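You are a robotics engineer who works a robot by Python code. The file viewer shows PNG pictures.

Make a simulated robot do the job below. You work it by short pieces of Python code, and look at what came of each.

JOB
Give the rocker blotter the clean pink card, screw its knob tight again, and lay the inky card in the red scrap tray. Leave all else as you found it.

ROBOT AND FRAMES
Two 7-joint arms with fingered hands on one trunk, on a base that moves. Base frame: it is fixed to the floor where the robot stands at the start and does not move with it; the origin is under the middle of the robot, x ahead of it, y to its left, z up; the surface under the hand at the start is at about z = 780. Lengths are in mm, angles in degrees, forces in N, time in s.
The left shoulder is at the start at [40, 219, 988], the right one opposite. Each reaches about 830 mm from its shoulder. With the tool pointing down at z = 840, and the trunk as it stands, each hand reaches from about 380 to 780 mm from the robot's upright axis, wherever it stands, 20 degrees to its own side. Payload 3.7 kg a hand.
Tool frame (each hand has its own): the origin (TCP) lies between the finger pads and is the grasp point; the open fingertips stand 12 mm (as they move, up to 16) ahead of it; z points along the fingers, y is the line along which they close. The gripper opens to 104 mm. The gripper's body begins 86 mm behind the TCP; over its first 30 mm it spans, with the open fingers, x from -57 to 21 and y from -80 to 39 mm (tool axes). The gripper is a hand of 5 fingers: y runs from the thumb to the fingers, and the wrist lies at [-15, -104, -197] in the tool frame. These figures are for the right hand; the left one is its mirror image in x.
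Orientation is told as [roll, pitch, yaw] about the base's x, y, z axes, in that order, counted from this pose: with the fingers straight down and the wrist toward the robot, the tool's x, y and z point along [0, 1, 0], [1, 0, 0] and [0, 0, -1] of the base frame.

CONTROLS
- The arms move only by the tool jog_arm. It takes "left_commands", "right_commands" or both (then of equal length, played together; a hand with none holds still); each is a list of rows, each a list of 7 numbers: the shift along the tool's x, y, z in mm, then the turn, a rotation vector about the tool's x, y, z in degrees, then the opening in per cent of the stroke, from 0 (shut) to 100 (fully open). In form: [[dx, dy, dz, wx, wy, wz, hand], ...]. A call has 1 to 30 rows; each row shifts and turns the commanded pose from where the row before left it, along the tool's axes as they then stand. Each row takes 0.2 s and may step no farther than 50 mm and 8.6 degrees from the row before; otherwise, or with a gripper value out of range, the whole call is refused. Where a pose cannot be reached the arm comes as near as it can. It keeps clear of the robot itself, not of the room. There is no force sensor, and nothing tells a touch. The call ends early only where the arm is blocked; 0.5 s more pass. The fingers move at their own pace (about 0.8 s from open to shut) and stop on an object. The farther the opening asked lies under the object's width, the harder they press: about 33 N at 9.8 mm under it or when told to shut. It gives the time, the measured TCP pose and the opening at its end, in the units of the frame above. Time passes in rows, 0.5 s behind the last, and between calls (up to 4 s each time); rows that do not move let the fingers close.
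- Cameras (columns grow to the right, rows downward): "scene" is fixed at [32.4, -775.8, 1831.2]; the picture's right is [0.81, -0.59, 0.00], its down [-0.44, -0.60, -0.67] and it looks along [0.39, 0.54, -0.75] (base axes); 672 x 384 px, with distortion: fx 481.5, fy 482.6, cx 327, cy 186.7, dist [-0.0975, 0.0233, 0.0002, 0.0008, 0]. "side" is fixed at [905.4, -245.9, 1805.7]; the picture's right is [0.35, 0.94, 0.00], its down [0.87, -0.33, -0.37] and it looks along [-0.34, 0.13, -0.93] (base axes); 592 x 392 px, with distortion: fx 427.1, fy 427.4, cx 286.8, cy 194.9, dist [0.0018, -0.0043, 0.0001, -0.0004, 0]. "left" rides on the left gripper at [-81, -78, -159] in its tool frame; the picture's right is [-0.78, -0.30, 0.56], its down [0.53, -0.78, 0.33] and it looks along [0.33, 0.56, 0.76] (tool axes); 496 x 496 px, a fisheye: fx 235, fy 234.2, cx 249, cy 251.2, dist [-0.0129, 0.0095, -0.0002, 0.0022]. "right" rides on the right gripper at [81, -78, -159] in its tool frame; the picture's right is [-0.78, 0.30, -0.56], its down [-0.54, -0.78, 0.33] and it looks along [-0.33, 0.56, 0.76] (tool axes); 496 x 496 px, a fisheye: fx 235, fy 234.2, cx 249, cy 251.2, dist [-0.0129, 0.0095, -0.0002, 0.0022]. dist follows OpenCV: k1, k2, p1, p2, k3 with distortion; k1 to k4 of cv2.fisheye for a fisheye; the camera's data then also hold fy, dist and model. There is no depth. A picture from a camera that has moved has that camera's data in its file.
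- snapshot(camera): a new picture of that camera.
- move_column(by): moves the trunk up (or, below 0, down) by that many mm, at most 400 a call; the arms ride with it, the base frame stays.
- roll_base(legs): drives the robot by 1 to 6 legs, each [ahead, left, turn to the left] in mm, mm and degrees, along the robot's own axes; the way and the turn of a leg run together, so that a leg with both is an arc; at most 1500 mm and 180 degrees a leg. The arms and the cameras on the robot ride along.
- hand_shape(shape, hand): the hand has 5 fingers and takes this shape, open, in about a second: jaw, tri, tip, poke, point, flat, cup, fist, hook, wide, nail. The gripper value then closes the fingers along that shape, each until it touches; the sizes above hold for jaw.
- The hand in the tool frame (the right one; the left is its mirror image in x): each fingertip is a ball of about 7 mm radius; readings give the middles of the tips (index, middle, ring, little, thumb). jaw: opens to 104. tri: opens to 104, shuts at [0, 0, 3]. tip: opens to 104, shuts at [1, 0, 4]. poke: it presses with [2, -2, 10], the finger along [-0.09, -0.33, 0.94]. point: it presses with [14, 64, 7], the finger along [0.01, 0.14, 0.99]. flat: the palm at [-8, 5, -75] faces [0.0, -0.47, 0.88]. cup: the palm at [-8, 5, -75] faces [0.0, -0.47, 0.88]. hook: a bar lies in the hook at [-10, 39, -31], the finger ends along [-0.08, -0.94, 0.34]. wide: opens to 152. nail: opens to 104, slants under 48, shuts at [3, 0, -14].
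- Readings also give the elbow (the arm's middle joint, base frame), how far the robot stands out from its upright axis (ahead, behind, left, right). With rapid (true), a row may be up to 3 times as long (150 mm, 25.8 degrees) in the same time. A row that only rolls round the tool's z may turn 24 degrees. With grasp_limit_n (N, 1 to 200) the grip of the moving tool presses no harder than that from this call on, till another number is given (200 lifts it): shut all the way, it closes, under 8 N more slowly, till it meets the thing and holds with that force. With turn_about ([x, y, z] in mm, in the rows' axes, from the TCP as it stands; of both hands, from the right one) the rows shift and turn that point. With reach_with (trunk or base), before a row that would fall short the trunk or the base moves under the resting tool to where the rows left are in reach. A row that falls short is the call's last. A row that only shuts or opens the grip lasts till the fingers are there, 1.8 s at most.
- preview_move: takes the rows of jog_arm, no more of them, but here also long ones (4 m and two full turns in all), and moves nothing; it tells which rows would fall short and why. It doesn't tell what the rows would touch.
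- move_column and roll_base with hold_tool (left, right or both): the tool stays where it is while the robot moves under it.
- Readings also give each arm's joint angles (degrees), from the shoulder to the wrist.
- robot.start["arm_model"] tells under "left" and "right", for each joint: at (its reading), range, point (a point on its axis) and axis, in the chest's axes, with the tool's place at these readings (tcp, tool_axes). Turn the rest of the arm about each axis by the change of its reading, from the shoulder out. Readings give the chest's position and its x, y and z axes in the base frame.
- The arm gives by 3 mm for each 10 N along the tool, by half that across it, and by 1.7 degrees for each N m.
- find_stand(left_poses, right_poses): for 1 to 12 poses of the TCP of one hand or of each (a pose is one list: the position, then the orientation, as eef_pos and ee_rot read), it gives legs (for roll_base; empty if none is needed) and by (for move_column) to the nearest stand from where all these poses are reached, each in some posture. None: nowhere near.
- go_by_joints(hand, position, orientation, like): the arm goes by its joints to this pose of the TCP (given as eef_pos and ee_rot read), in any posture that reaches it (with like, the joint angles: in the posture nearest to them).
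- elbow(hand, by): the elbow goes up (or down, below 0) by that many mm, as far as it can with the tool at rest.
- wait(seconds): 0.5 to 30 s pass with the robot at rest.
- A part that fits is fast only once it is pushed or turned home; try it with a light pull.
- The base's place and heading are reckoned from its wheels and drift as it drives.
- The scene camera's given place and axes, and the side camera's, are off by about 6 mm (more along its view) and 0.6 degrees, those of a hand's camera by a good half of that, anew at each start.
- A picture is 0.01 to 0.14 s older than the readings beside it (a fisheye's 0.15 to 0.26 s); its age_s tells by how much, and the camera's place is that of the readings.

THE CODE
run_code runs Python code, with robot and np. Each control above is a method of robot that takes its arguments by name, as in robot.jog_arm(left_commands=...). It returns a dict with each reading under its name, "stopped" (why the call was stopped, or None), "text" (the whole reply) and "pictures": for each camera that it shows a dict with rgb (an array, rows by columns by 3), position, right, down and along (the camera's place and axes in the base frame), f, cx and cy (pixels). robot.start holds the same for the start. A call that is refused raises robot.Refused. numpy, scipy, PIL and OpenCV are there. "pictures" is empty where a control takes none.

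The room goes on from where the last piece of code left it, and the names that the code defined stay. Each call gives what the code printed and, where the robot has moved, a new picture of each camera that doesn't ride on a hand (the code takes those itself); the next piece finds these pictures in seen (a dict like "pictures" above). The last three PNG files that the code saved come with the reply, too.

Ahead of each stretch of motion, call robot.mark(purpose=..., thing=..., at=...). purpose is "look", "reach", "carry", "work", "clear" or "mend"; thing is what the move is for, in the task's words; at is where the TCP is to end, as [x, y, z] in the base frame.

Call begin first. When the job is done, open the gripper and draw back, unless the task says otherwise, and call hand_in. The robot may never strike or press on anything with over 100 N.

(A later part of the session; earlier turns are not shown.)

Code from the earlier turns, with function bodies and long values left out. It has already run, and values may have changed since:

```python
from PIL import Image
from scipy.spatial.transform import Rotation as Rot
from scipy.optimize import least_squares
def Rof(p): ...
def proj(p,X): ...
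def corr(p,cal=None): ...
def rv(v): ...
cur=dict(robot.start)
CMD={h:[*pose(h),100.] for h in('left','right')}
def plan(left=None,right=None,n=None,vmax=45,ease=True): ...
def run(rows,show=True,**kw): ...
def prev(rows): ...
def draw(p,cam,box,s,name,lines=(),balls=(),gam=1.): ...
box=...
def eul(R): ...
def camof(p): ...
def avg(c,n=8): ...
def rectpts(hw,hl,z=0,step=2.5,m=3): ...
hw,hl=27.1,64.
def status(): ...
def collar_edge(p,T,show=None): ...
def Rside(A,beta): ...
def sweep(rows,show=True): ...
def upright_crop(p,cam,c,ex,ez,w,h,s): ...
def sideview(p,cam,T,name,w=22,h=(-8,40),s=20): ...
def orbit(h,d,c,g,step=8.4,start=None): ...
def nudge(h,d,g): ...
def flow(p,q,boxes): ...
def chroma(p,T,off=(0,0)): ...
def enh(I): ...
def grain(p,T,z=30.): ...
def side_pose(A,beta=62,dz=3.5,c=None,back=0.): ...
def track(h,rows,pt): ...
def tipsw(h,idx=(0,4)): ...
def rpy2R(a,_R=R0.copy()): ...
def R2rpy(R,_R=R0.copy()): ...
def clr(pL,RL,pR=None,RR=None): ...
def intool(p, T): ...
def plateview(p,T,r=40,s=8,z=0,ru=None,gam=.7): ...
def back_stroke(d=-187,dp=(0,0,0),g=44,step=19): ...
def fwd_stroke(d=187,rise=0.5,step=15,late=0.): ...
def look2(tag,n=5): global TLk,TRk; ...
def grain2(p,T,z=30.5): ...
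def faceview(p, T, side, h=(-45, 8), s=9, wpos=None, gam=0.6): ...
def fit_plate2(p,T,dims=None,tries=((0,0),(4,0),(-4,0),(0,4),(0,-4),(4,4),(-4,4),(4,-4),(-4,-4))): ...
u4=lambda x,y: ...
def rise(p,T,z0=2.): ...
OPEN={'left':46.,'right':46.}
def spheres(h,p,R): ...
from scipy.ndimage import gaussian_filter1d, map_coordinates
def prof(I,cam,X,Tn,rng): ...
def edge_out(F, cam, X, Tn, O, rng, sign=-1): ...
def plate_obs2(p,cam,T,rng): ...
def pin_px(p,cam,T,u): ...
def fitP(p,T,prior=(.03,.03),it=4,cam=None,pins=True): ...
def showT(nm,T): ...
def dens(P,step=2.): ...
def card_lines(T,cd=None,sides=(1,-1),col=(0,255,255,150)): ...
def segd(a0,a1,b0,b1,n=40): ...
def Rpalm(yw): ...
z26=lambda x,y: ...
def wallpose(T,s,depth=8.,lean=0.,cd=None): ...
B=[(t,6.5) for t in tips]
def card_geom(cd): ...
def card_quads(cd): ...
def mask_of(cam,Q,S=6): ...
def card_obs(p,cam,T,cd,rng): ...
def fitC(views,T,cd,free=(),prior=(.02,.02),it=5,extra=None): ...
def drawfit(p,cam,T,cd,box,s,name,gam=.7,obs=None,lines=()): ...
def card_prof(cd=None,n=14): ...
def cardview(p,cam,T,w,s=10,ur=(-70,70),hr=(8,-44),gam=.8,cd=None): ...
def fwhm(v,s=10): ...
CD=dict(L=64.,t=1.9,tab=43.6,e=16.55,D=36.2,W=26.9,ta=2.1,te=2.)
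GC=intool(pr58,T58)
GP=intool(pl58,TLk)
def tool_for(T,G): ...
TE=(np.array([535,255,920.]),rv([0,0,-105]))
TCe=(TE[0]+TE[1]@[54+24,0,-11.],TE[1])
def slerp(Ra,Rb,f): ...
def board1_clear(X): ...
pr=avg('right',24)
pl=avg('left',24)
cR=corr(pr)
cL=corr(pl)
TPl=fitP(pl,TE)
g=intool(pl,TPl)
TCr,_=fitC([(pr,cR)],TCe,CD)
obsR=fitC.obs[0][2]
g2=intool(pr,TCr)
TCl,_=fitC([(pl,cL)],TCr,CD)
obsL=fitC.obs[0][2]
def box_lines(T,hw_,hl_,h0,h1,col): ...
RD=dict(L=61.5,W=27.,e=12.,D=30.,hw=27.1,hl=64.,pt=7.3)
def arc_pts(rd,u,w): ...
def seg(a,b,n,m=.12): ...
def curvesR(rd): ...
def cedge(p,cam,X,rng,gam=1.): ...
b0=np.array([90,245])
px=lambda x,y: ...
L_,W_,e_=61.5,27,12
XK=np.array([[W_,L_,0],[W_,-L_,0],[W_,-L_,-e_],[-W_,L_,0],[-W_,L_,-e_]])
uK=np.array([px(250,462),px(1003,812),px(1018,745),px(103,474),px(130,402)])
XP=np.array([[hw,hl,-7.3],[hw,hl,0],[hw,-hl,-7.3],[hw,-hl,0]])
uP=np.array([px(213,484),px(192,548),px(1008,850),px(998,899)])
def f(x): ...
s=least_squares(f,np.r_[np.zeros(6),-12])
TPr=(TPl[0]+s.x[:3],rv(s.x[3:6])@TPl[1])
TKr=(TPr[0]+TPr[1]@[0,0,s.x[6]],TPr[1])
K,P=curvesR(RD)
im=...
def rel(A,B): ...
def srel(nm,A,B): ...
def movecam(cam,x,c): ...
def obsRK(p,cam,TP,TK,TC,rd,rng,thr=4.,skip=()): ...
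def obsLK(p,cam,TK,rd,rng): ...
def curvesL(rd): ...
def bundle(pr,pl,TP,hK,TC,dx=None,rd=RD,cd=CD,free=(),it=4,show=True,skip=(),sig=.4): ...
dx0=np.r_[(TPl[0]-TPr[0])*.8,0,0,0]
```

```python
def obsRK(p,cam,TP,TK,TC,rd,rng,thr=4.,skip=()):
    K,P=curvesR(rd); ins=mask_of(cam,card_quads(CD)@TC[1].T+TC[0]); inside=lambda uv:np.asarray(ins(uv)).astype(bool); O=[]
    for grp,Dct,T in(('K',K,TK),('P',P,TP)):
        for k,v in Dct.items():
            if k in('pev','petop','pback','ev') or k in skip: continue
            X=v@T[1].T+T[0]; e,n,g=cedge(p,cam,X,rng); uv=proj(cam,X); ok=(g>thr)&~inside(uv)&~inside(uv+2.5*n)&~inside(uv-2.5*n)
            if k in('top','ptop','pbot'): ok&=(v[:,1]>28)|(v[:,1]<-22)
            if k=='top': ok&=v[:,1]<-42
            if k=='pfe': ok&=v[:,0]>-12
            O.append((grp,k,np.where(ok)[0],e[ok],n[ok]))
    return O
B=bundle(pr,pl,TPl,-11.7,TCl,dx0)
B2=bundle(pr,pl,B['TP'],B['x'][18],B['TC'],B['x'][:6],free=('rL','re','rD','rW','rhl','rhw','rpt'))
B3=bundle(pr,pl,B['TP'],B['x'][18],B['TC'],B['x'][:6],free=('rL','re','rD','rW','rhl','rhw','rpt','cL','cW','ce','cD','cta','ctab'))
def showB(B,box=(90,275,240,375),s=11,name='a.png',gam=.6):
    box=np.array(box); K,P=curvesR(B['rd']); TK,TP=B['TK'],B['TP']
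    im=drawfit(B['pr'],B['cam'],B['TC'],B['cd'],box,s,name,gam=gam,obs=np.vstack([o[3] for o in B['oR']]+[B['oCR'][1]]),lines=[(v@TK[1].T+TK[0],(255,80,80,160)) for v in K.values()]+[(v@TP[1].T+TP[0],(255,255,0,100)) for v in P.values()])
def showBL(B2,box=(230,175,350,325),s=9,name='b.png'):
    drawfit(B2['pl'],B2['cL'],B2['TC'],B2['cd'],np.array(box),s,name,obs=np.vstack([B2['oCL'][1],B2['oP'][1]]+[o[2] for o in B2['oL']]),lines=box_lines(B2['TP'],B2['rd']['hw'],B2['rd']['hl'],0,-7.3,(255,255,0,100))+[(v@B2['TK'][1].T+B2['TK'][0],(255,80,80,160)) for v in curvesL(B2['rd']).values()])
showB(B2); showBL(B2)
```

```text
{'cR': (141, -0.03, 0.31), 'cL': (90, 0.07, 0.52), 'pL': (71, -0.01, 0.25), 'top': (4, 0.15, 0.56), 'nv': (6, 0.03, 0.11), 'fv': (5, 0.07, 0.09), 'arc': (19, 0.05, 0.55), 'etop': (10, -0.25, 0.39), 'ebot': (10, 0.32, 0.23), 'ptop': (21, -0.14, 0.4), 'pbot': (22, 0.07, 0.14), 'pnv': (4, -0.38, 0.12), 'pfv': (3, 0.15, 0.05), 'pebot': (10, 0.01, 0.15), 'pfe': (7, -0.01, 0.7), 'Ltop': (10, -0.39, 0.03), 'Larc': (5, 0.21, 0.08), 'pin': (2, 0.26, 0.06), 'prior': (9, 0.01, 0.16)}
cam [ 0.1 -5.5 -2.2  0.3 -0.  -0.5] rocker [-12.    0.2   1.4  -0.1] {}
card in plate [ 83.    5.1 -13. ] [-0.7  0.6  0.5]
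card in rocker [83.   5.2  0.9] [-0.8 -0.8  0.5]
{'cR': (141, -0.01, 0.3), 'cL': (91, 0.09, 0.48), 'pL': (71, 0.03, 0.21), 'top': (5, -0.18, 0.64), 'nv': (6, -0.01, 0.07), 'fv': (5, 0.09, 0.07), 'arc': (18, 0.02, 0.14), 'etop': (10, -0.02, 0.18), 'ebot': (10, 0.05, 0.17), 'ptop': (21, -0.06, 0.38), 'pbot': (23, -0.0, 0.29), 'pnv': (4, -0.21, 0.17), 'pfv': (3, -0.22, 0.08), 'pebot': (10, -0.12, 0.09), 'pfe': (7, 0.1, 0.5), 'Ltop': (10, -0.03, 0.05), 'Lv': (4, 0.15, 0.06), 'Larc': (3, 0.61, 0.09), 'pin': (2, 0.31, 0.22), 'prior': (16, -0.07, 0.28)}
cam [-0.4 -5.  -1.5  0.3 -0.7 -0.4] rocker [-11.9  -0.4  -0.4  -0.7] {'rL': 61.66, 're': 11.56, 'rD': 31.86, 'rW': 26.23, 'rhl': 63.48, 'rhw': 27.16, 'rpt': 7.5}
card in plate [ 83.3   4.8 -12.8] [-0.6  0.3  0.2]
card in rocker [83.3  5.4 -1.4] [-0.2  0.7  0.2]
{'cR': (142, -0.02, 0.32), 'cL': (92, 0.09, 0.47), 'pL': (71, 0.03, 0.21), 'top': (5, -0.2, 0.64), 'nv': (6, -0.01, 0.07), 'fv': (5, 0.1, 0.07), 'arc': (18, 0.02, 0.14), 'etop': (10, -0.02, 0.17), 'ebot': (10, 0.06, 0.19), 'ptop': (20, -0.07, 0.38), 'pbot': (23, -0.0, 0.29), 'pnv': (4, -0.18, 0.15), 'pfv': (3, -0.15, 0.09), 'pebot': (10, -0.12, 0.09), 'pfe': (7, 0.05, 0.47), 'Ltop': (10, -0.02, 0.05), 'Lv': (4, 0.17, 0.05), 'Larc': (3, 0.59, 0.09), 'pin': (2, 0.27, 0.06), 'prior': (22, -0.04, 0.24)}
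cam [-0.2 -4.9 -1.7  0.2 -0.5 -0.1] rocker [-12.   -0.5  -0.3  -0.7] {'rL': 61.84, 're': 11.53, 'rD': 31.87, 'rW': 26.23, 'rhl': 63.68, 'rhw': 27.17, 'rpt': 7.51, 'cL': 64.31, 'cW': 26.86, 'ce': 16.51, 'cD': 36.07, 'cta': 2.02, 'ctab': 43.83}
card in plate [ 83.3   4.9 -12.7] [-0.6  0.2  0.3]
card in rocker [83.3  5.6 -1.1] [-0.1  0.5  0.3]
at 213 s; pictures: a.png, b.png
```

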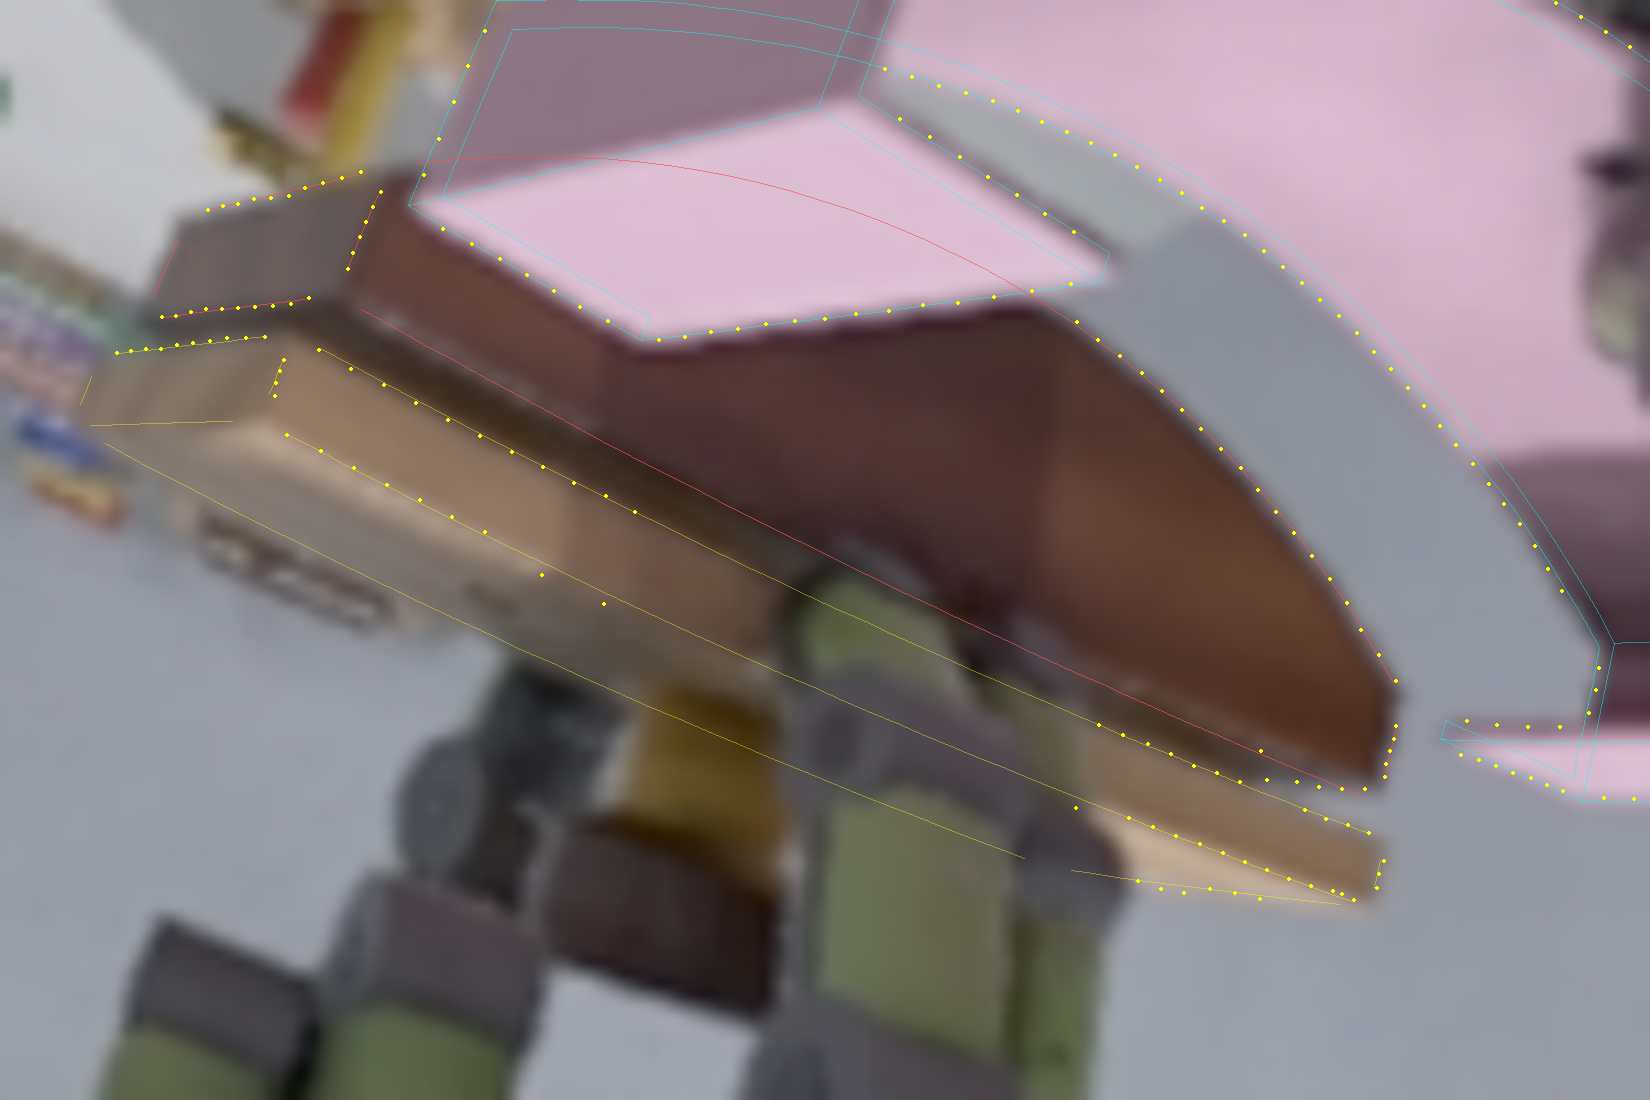

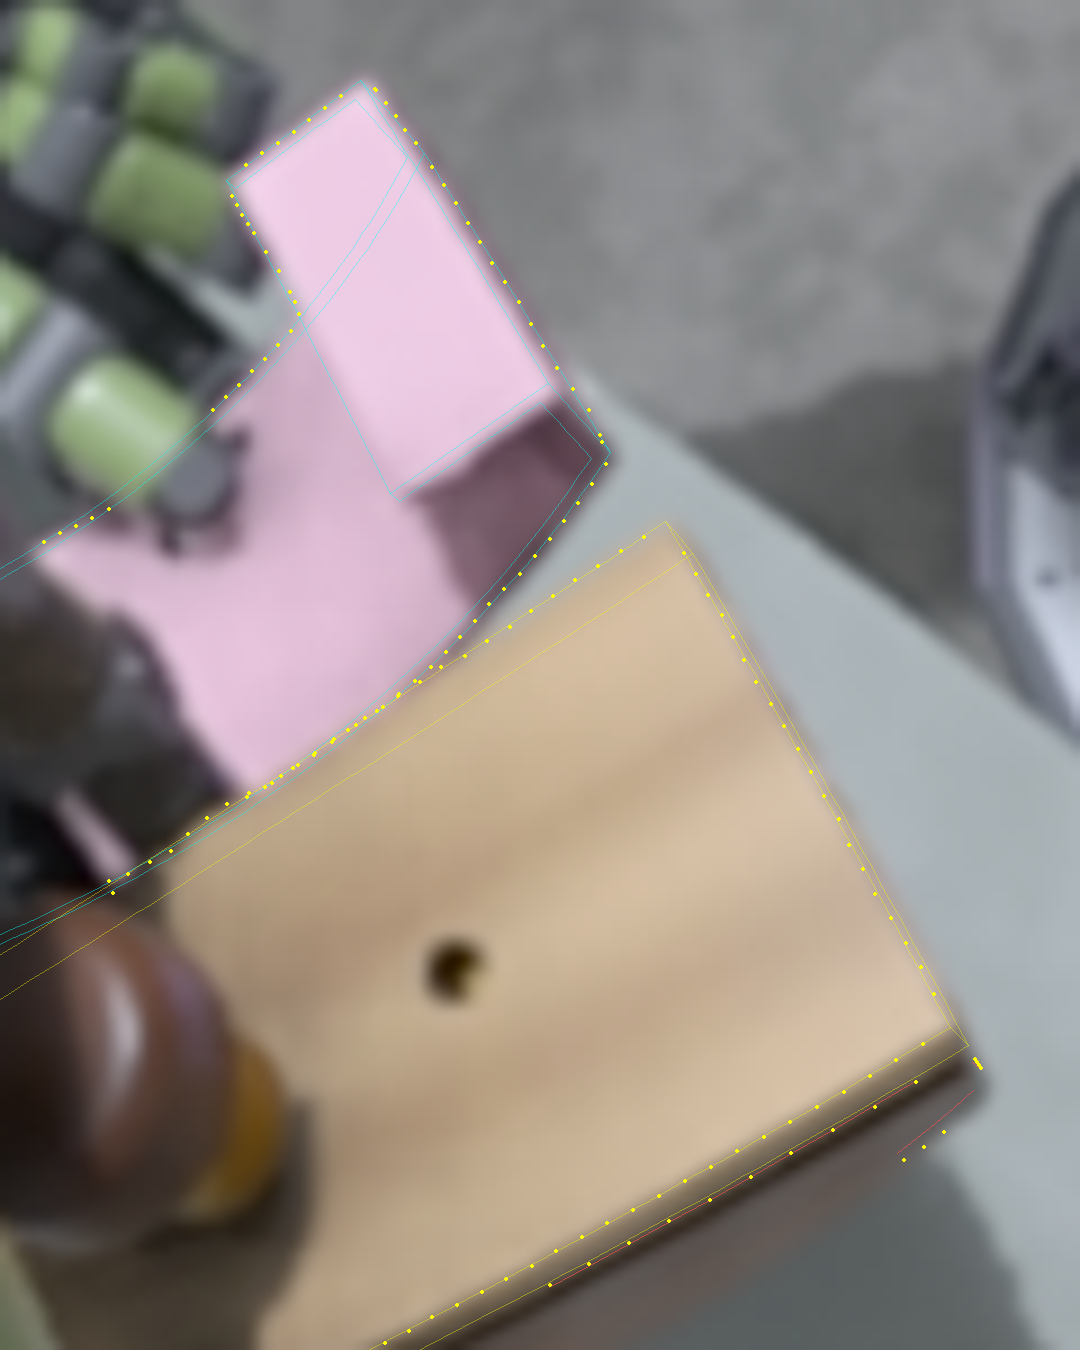

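```python
def mul(A,B): return A[0]+A[1]@B[0],A[1]@B[1]
def inv(A): return -A[1].T@A[0],A[1].T
def frames(B):
    pr=B['pr']; cc=corr(pr); cm=B['cam']; Rr=Rof(cc).T@Rof(cm)
    back=lambda T:(cc['position']+Rr@(T[0]-cm['position']),Rr@T[1])
    G=intool(pr,back(B['TC'])); x=B['x']; TKs=mul(B['TP'],(np.array([0,x[21]*.5,x[18]]),rv([x[19],0,0])))
    relc=rel(TKs,B['TC']); TKc=mul(mul(tuple(CMD['right'][:2]),G),inv(relc))
    return G,TKc,relc
GCb,TKc,relc=frames(B2); print(GCb[0].round(2),relc[0].round(2),eul(relc[1]).round(2),TKc[0].round(1),eul(TKc[1]).round(1))
def des(depth,du,h,th):
    # leading corner A at this depth; middle of the leading edge du off centre
    R=rv([0,0,th]); t=np.array([27-depth,0,h])-np.array([(R@[-27,62.3,0])[0],0,0]); t[1]=du-(R@[-27,0,0])[1]; return t,R
def tl(D): return tool_for(mul(TKc,D),GCb)
p1,R1=tl(des(-2.5,1.6,2.6,5)); pm,Rm=tl(des(-9,1.8,2.4,4.5))
rows=plan(right=[(pm,Rm,0),(p1,R1,0)],n=5); print(np.round(rows['right'],2)); prev(rows)
OPEN['right']=0; OPEN['left']=48
pf,Rf=tl(des(35,0,2.2,0)); sweep(plan(right=[(p1,R1,0),(pf,Rf,0)]))
print('tips in card',[(inv(GCb)[0]+inv(GCb)[1]@np.array(v)).round(1) for v in np.array(cur['right_fingertips'])[[0,1,4]]])
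```

```text
[ 14.5 -38.3  12.8] [83.3  5.1 -0.8] [-0.2  0.3  0.2] [531.1 262.1 910.3] [  -0.5   -0.  -104.2]
[[ 0.5 -1.1  1.5 -0.1 -0.8 -0.1  0. ]
 [ 1.3 -1.6  3.6 -0.2 -1.3 -0.1  0. ]
 [ 1.8 -1.4  4.6 -0.2 -1.3 -0.1  0. ]
 [ 2.3 -1.1  5.3 -0.2 -1.1 -0.1  0. ]
 [ 1.5 -0.5  3.4 -0.  -0.3 -0.   0. ]]
5 rows: every row is in reach
right fingertips at the last pose, as now bent (base frame): [[511.0, 188.0, 873.0], [495.0, 185.0, 875.0], [490.0, 115.0, 890.0], [480.0, 108.0, 894.0], [505.0, 186.0, 885.0]]
closest hands (2.0, 1, 'tipI', 'thumbip')
{('right', 'cam'): (941, 0, [620.0, 41.0, 963.0]), ('right', 'wrist'): (948, 0, [529.0, 4.0, 996.0]), ('right', 'palm'): (854, 1, [502.0, 122.0, 896.0]), ('right', 'litmcp'): (846, 0, [465.0, 113.0, 858.0])}
tips in card [array([ 14.7,  -6.6, -40.7]), array([ 20.3, -21.5, -38.8]), array([ 18.2, -12.1, -28.4])]
at 213 s; pictures: scene, side
```

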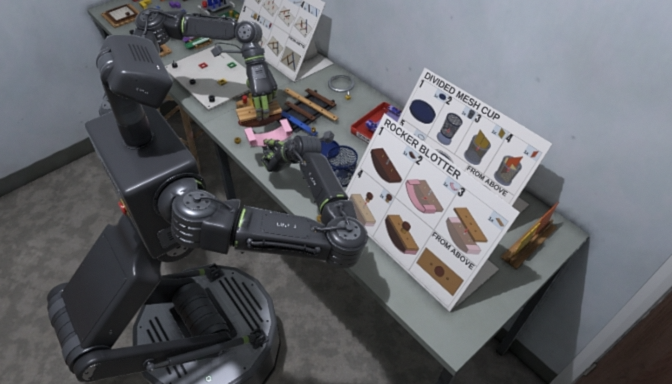

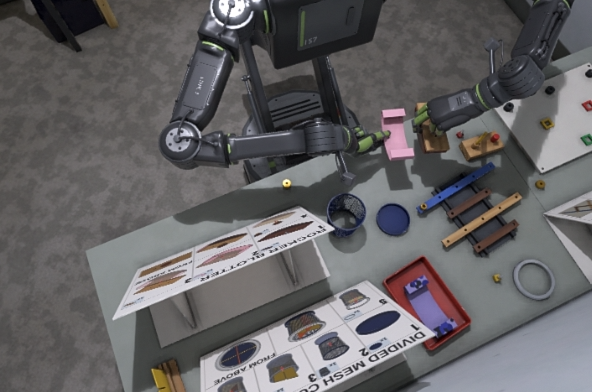

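```python
robot.mark(purpose='carry',thing='clean pink card',at=[float(x) for x in p1])
r=run(rows,grasp_limit_n=10); status()
pr=avg('right',20); pl=avg('left',20); print(cur['time_s'])
TPl=fitP(pl,B2['TP']); g=intool(pl,TPl); print('GP',g[0].round(2),np.round(eul(g[1]@GP[1].T),2))
RD2=dict(B2['rd']); 
def rebundle(D,Bp,**k):
    TC0=mul(mul(TPl,(np.array([0,0,Bp['x'][18]]),rv([Bp['x'][19],0,0]))),D)
    # start value for the right camera's offset: from the card, which rides with it
    cR=corr(pr); ct=camof(pr); Tc=mul(pr['T'],GCb); Tc,_=fitC([(pr,cR)],Tc,CD); g2=intool(pr,Tc); print('GC',g2[0].round(2),np.round(eul(g2[1]@GCb[1].T),2))
    R=TC0[1]@Tc[1].T; c=TPl[0]; dx=np.r_[TC0[0]-(c+R@(Tc[0]-c)),np.degrees(Rot.from_matrix(R).as_rotvec())]
    return bundle(pr,pl,TPl,Bp['x'][18],TC0,dx,rd=RD2,**k)
def corner(B):
    x=B['x']; TKs=mul(B['TP'],(np.array([0,x[21]*.5,x[18]]),rv([x[19],0,0]))); D=rel(TKs,B['TC'])
    for nm,v in(('A',[-27,62.3,0]),('mid',[-27,0,0]),('B',[-27,-62.3,0])): print('  ',nm,(D[0]+D[1]@v-[27,0,0]).round(2),end='')
    print()
Bn=rebundle(des(-2.5,1.6,2.6,5),B2); corner(Bn); showB(Bn,box=(100,250,270,375),s=10); showBL(Bn)
```

```text
t 214.4 stopped: None
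  left [535.6, 256.6, 923.0] [-0.9, 0.1, -105.3] open 44.5 q [ 111.   52. -104.  103.  136.  -71.  -61.]
  right [506.4, 183.4, 879.0] [-59.0, 82.1, -140.4] open 0.0 q [ 75.  36. -81. 112. -73.  53. -29.]
  err right [2.8 0.3 1.5] [-0.   0.2 -0.2]
 t 214.4 psi -105.3 Lerr [0.9 1.2 2.4] [-0.2  0.1 -0.1] Rerr [2.8 0.3 1.5] [-0.   0.2 -0.2]
    L [[-8.2, 30.4, 3.3], [8.4, 31.2, 3.7], [24.8, -4.1, -65.9], [0.4, -32.5, 2.6]] R [[9.2, 3.8, 3.5], [-9.4, 4.9, 3.7], [0.6, -7.3, 1.4]]
214.4
GP [0.6 0.3 1.1] [-0.3 -1.5  0.5]
GC [ 14.3 -38.5  12.8] [-0.5  1.1 -0.5]
{'cR': (136, 0.09, 0.42), 'cL': (61, -0.02, 0.36), 'pL': (69, 0.03, 0.31), 'top': (2, 0.68, 0.05), 'fv': (4, -0.17, 0.06), 'arc': (21, -0.04, 0.3), 'etop': (9, 0.08, 0.46), 'ptop': (20, -0.02, 0.35), 'pbot': (12, 0.1, 0.42), 'pnv': (4, -0.51, 0.23), 'pfv': (3, 0.35, 0.09), 'pebot': (2, -0.64, 0.2), 'pfe': (5, -0.13, 0.51), 'Ltop': (10, -0.14, 0.07), 'Lv': (4, 0.05, 0.04), 'Larc': (5, 0.08, 0.1), 'pin': (2, 0.29, 0.12), 'prior': (9, -0.05, 0.27)}
cam [-1.3 -0.6 -0.2 -0.6  0.3  0.2] rocker [-12.2   0.3   0.9  -0.8] {}
card in plate [58.2  1.  -9.6] [-0.9 -0.8  4.7]
card in rocker [58.2  1.8  3.5] [-1.2 -1.7  4.7]
   A [-0.7 61.3  0.9]   mid [ 4.3 -0.8  2.2]   B [  9.4 -62.9   3.4]
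at 214 s; pictures: scene, side, a.png, b.png
```

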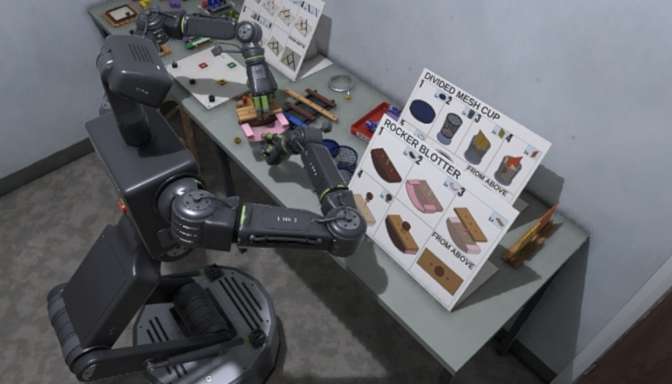

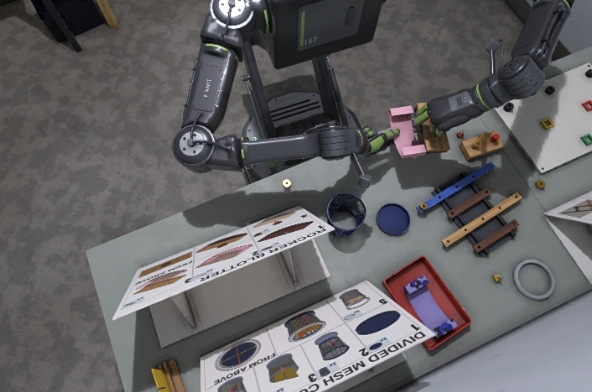

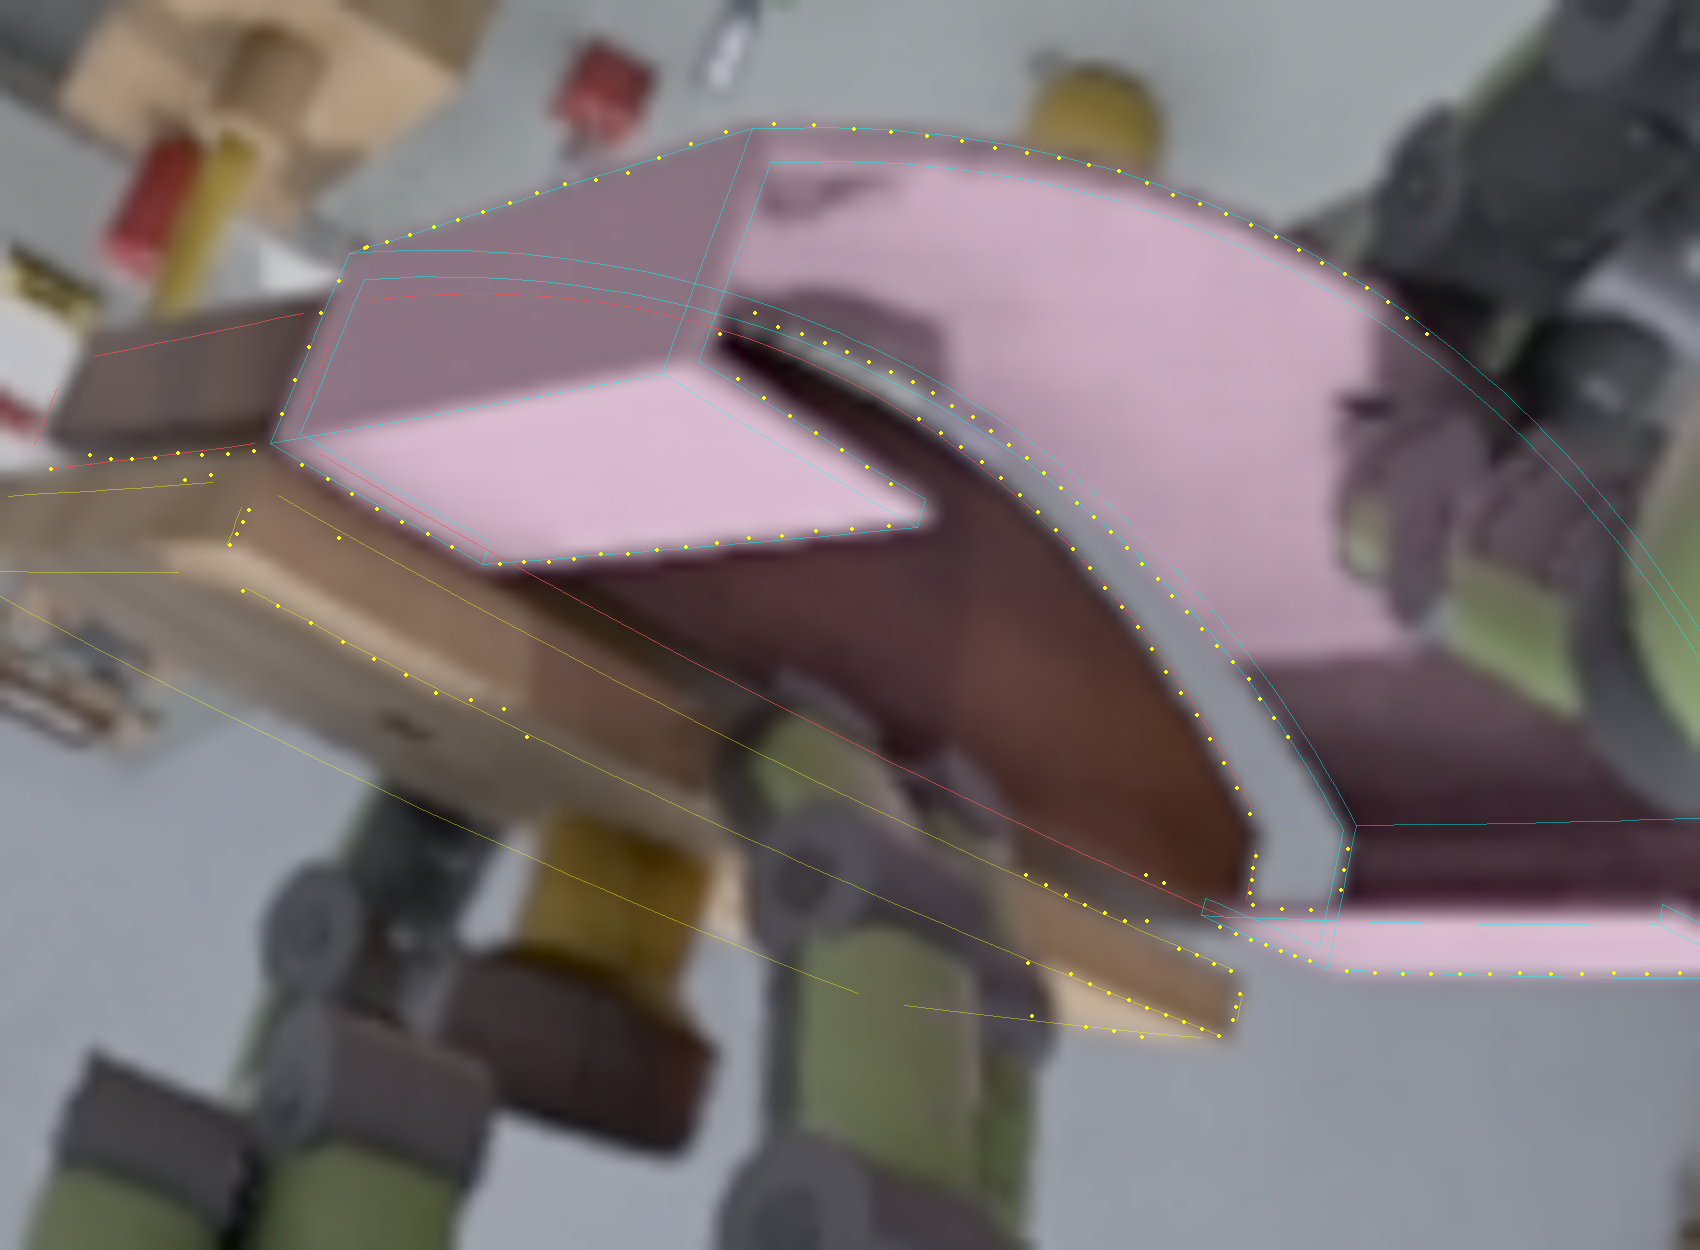

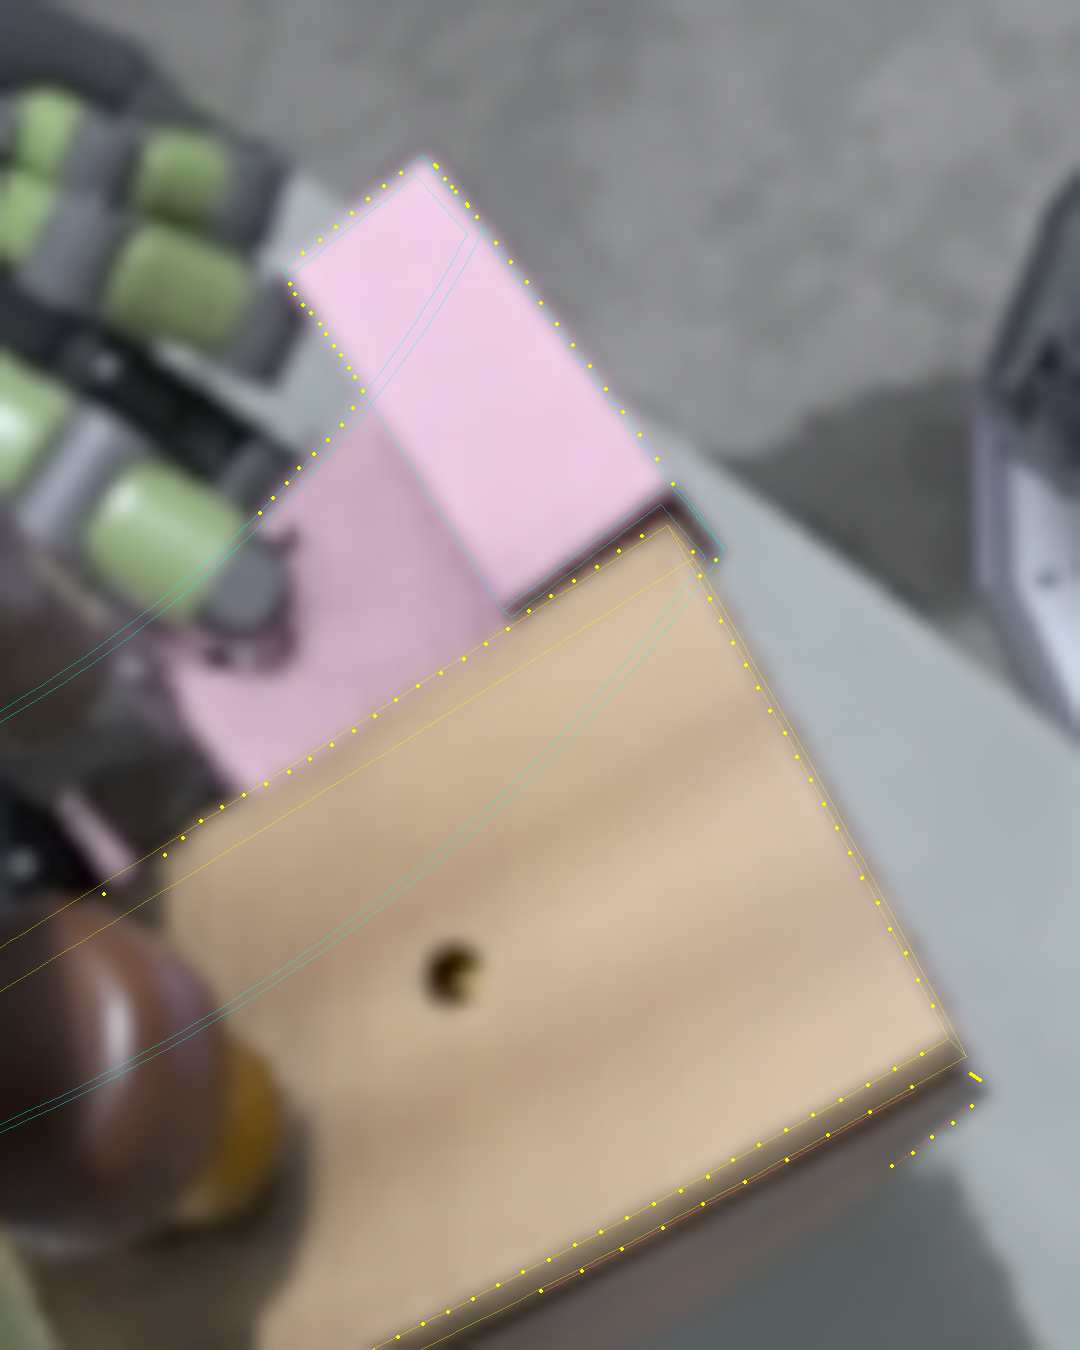

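```python
box=np.array([90,250,260,375]); draw(pr,corr(pr),box,10,'a.png',gam=.6)
A=np.asarray(B2['pl']['rgb'],float); Bq=np.asarray(pl['rgb'],float); d=np.clip(128+(Bq-A)*4,0,255)
Image.fromarray(d.astype(np.uint8)).crop((180,175,370,365)).resize((1140,1140),Image.BICUBIC).save('b.png')
A=np.asarray(B2['pr']['rgb'],float); Bq=np.asarray(pr['rgb'],float); d=np.clip(128+(Bq-A)*4,0,255)
Image.fromarray(d.astype(np.uint8)).crop((110,240,300,370)).resize((1520,1040),Image.BICUBIC).save('c.png')
for p_ in(B2['pl'],pl):
    T=fitP(p_,B2['TP'],it=6); g=intool(p_,T); print(g[0].round(2),np.round(eul(g[1]@GP[1].T),2),fitP.info)
```

```text
[0.5 0.4 0.8] [-0.2  0.2 -0.3] (0.1, 71, 1)
[0.6 0.3 1.2] [-0.4 -1.5  0.5] (0.11, 70, 1)
at 214 s; pictures: a.png, b.png, c.png
```

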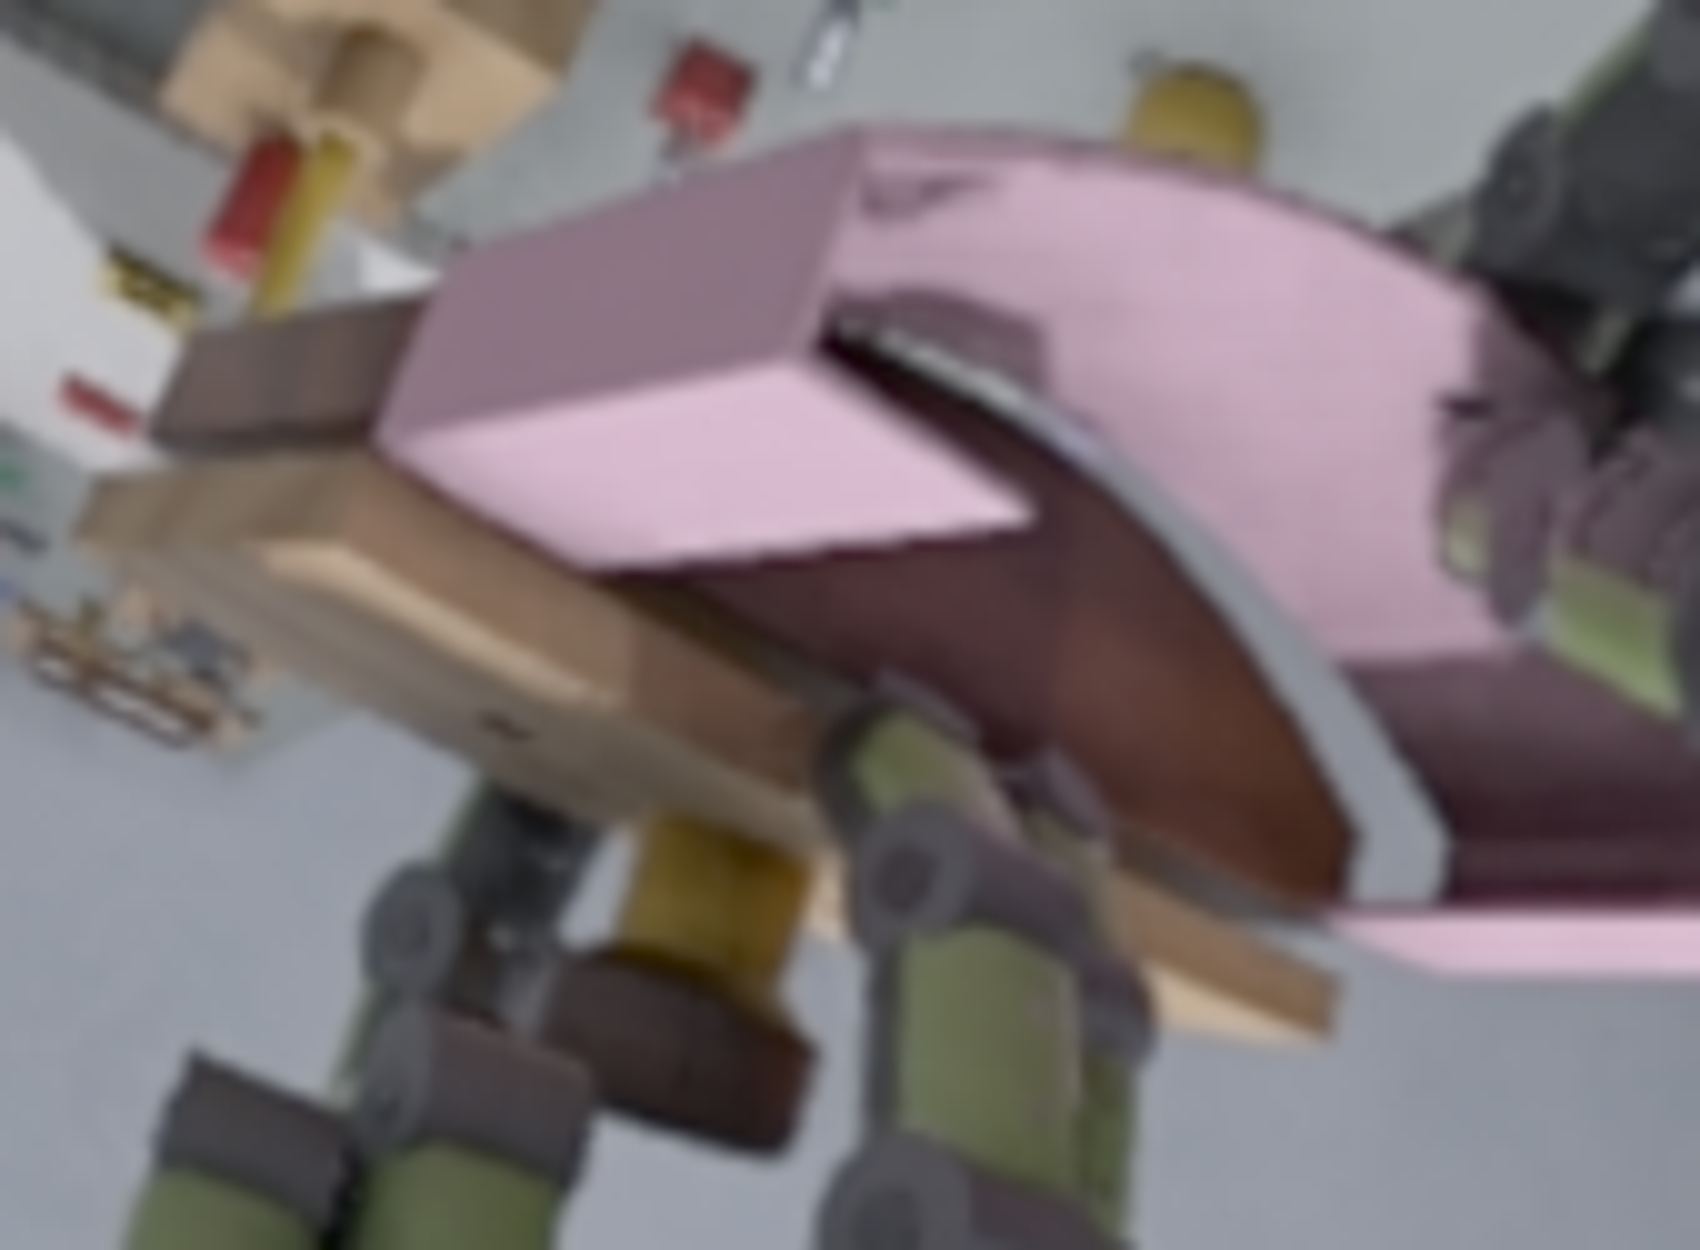

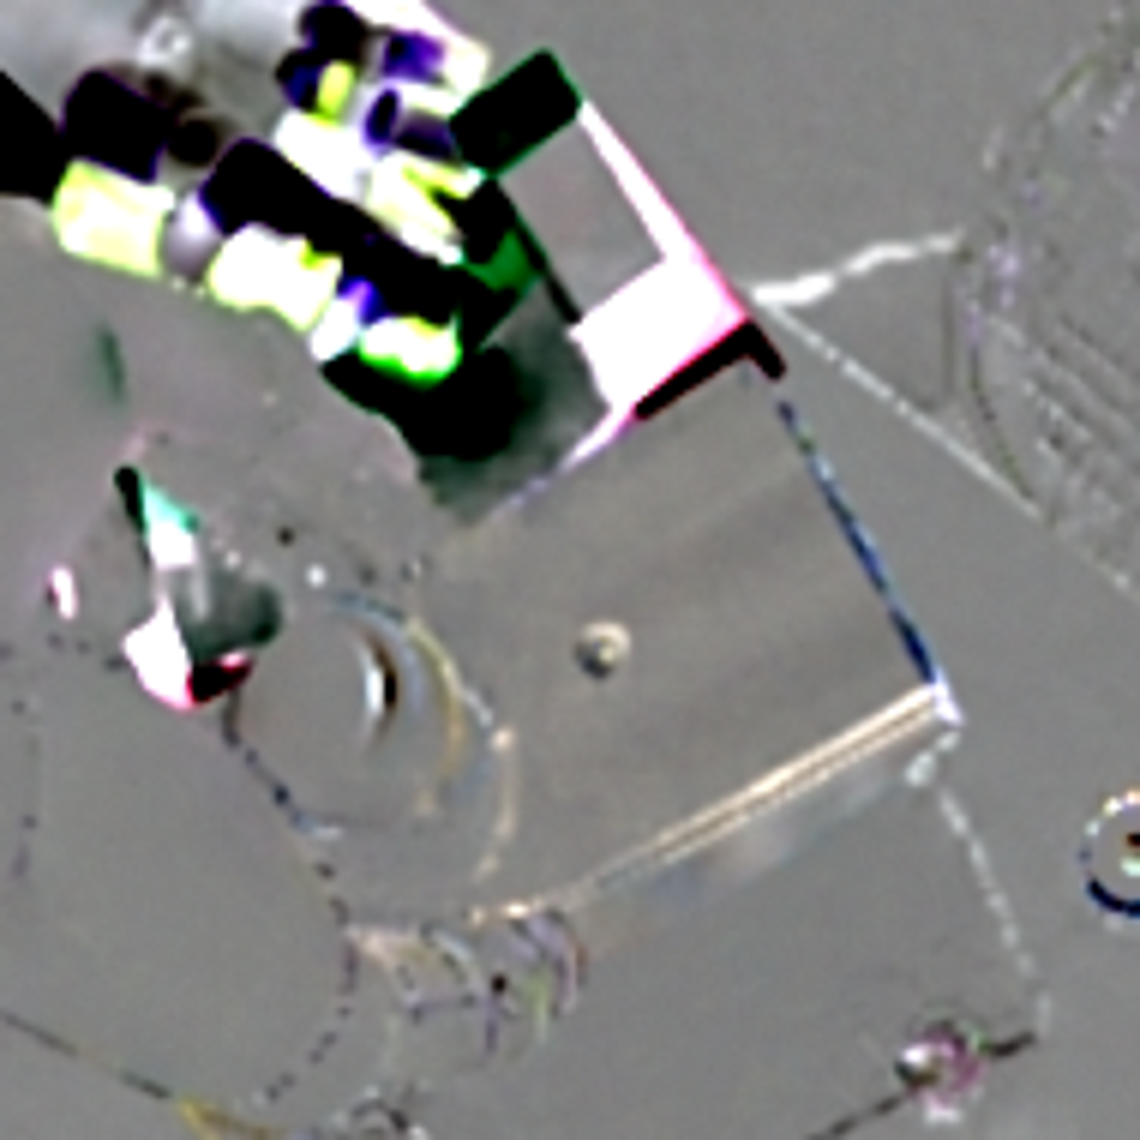

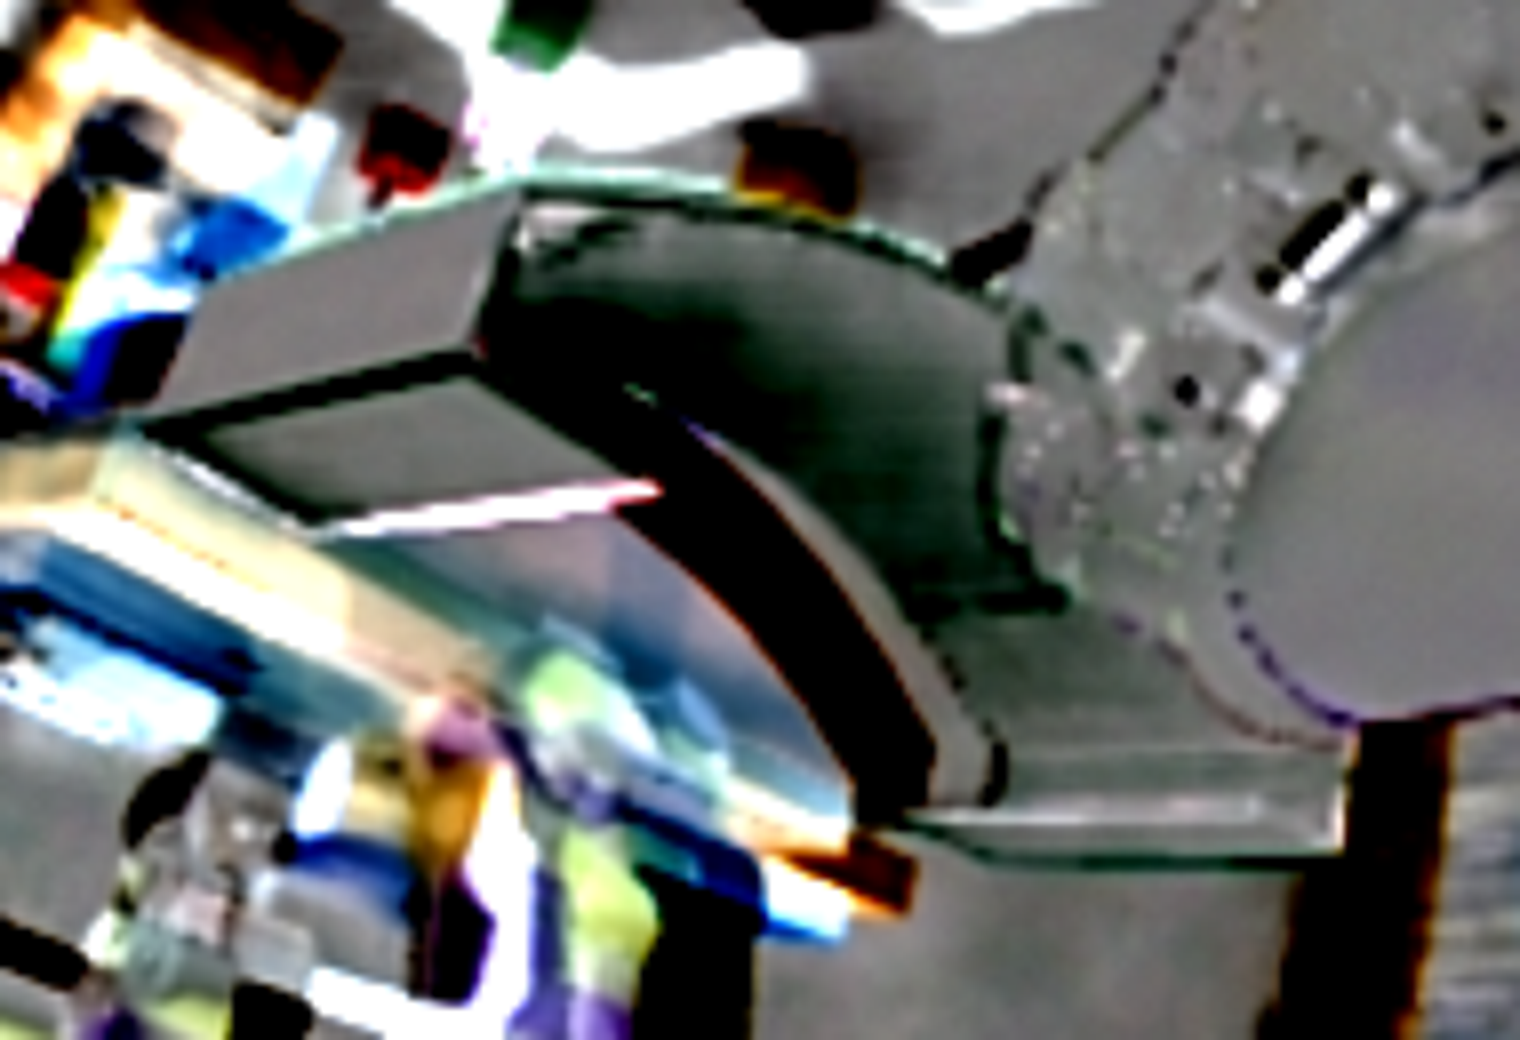

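```python
b0=np.array([90,250]); px=lambda x,y:(np.array([x,y])+.5)/10-.5+b0
r_=RD2; XK=np.array([[-r_['W'],r_['L'],-r_['e']],[-r_['W'],r_['L'],0],[r_['W'],-r_['L'],-r_['e']]]); uK=np.array([px(188,340),px(148,440),px(1360,835)])
a,b,t=r_['hw'],r_['hl'],r_['pt']; XP=np.array([[-a,b,-t],[-a,b,0],[a,b,0],[a,-b,-t],[a,-b,0]]); uP=np.array([px(97,485),px(72,545),px(330,545),px(1342,977),px(1332,1040)])
cR=corr(pr)
def f(x):
    R=rv(x[3:6])@TPl[1]; t=TPl[0]+x[:3]
    return np.r_[(proj(cR,(XK+[0,0,x[6]])@R.T+t)-uK).ravel(),(proj(cR,XP@R.T+t)-uP).ravel()]
s=least_squares(f,np.r_[np.zeros(6),-12]); print(s.x.round(2),np.abs(s.fun).max().round(2))
TPr=(TPl[0]+s.x[:3],rv(s.x[3:6])@TPl[1]); TCr,_=fitC([(pr,cR)],mul(pr['T'],GCb),CD); srel('card in plate R',TPr,TCr)
R=TPl[1]@TPr[1].T; c=TPl[0]; dx=np.r_[TPl[0]-(c+R@(TPr[0]-c)),np.degrees(Rot.from_matrix(R).as_rotvec())]
TC0=mul(TPl,rel(TPr,TCr))
Bn=bundle(pr,pl,TPl,s.x[6],TC0,dx,rd=RD2,skip=('top',)); corner(Bn); showB(Bn,box=(90,250,260,375),s=10)
g=intool(pl,Bn['TP']); print('GP',g[0].round(2),np.round(eul(g[1]@GP[1].T),2))
g=intool(B2['pl'],B2['TP']); print('GP before',g[0].round(2),np.round(eul(g[1]@GP[1].T),2))
print(Bn['TP'][0].round(1),eul(Bn['TP'][1]).round(1),B2['TP'][0].round(1),eul(B2['TP'][1]).round(1))
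```

```text
[ -0.1   3.5   0.5   0.5  -1.4   0.8 -12.4] 0.62
card in plate R [60.2  2.2 -8.2] [ 0.4 -0.7  4.4]
{'cR': (135, 0.09, 0.41), 'cL': (63, -0.06, 0.28), 'pL': (70, 0.06, 0.3), 'fv': (3, -0.07, 0.09), 'arc': (18, 0.01, 0.14), 'etop': (8, 0.04, 0.46), 'ebot': (9, 0.02, 0.11), 'ptop': (21, -0.04, 0.34), 'pbot': (15, 0.01, 0.31), 'pnv': (3, -0.66, 0.08), 'pfv': (3, 0.25, 0.09), 'pebot': (9, -0.16, 0.4), 'pfe': (5, -0.34, 0.55), 'Ltop': (9, -0.08, 0.03), 'Lv': (4, 0.01, 0.0), 'Larc': (5, 0.14, 0.08), 'pin': (2, 0.28, 0.06), 'prior': (9, -0.07, 0.17)}
cam [-1.2 -0.8  1.2 -0.  -0.3 -0. ] rocker [-11.8  -0.4   0.5  -0.5] {}
card in plate [58.6  1.3 -8.5] [ 0.5 -0.7  4.7]
card in rocker [58.5  1.8  3.9] [ 0.9 -1.2  4.7]
   A [-0.5 61.4  4. ]   mid [ 4.7 -0.7  3. ]   B [  9.8 -62.8   2. ]
GP [-0.  -0.2 -0.8] [ 0.5 -0.1  0.2]
GP before [-0.1  0.2  0.2] [ 0.4  0.3 -0.4]
[534.5 257.3 923.4] [  -0.     0.3 -105.3] [533.8 257.  921.9] [   0.4    0.2 -104.7]
at 214 s; pictures: a.png
```

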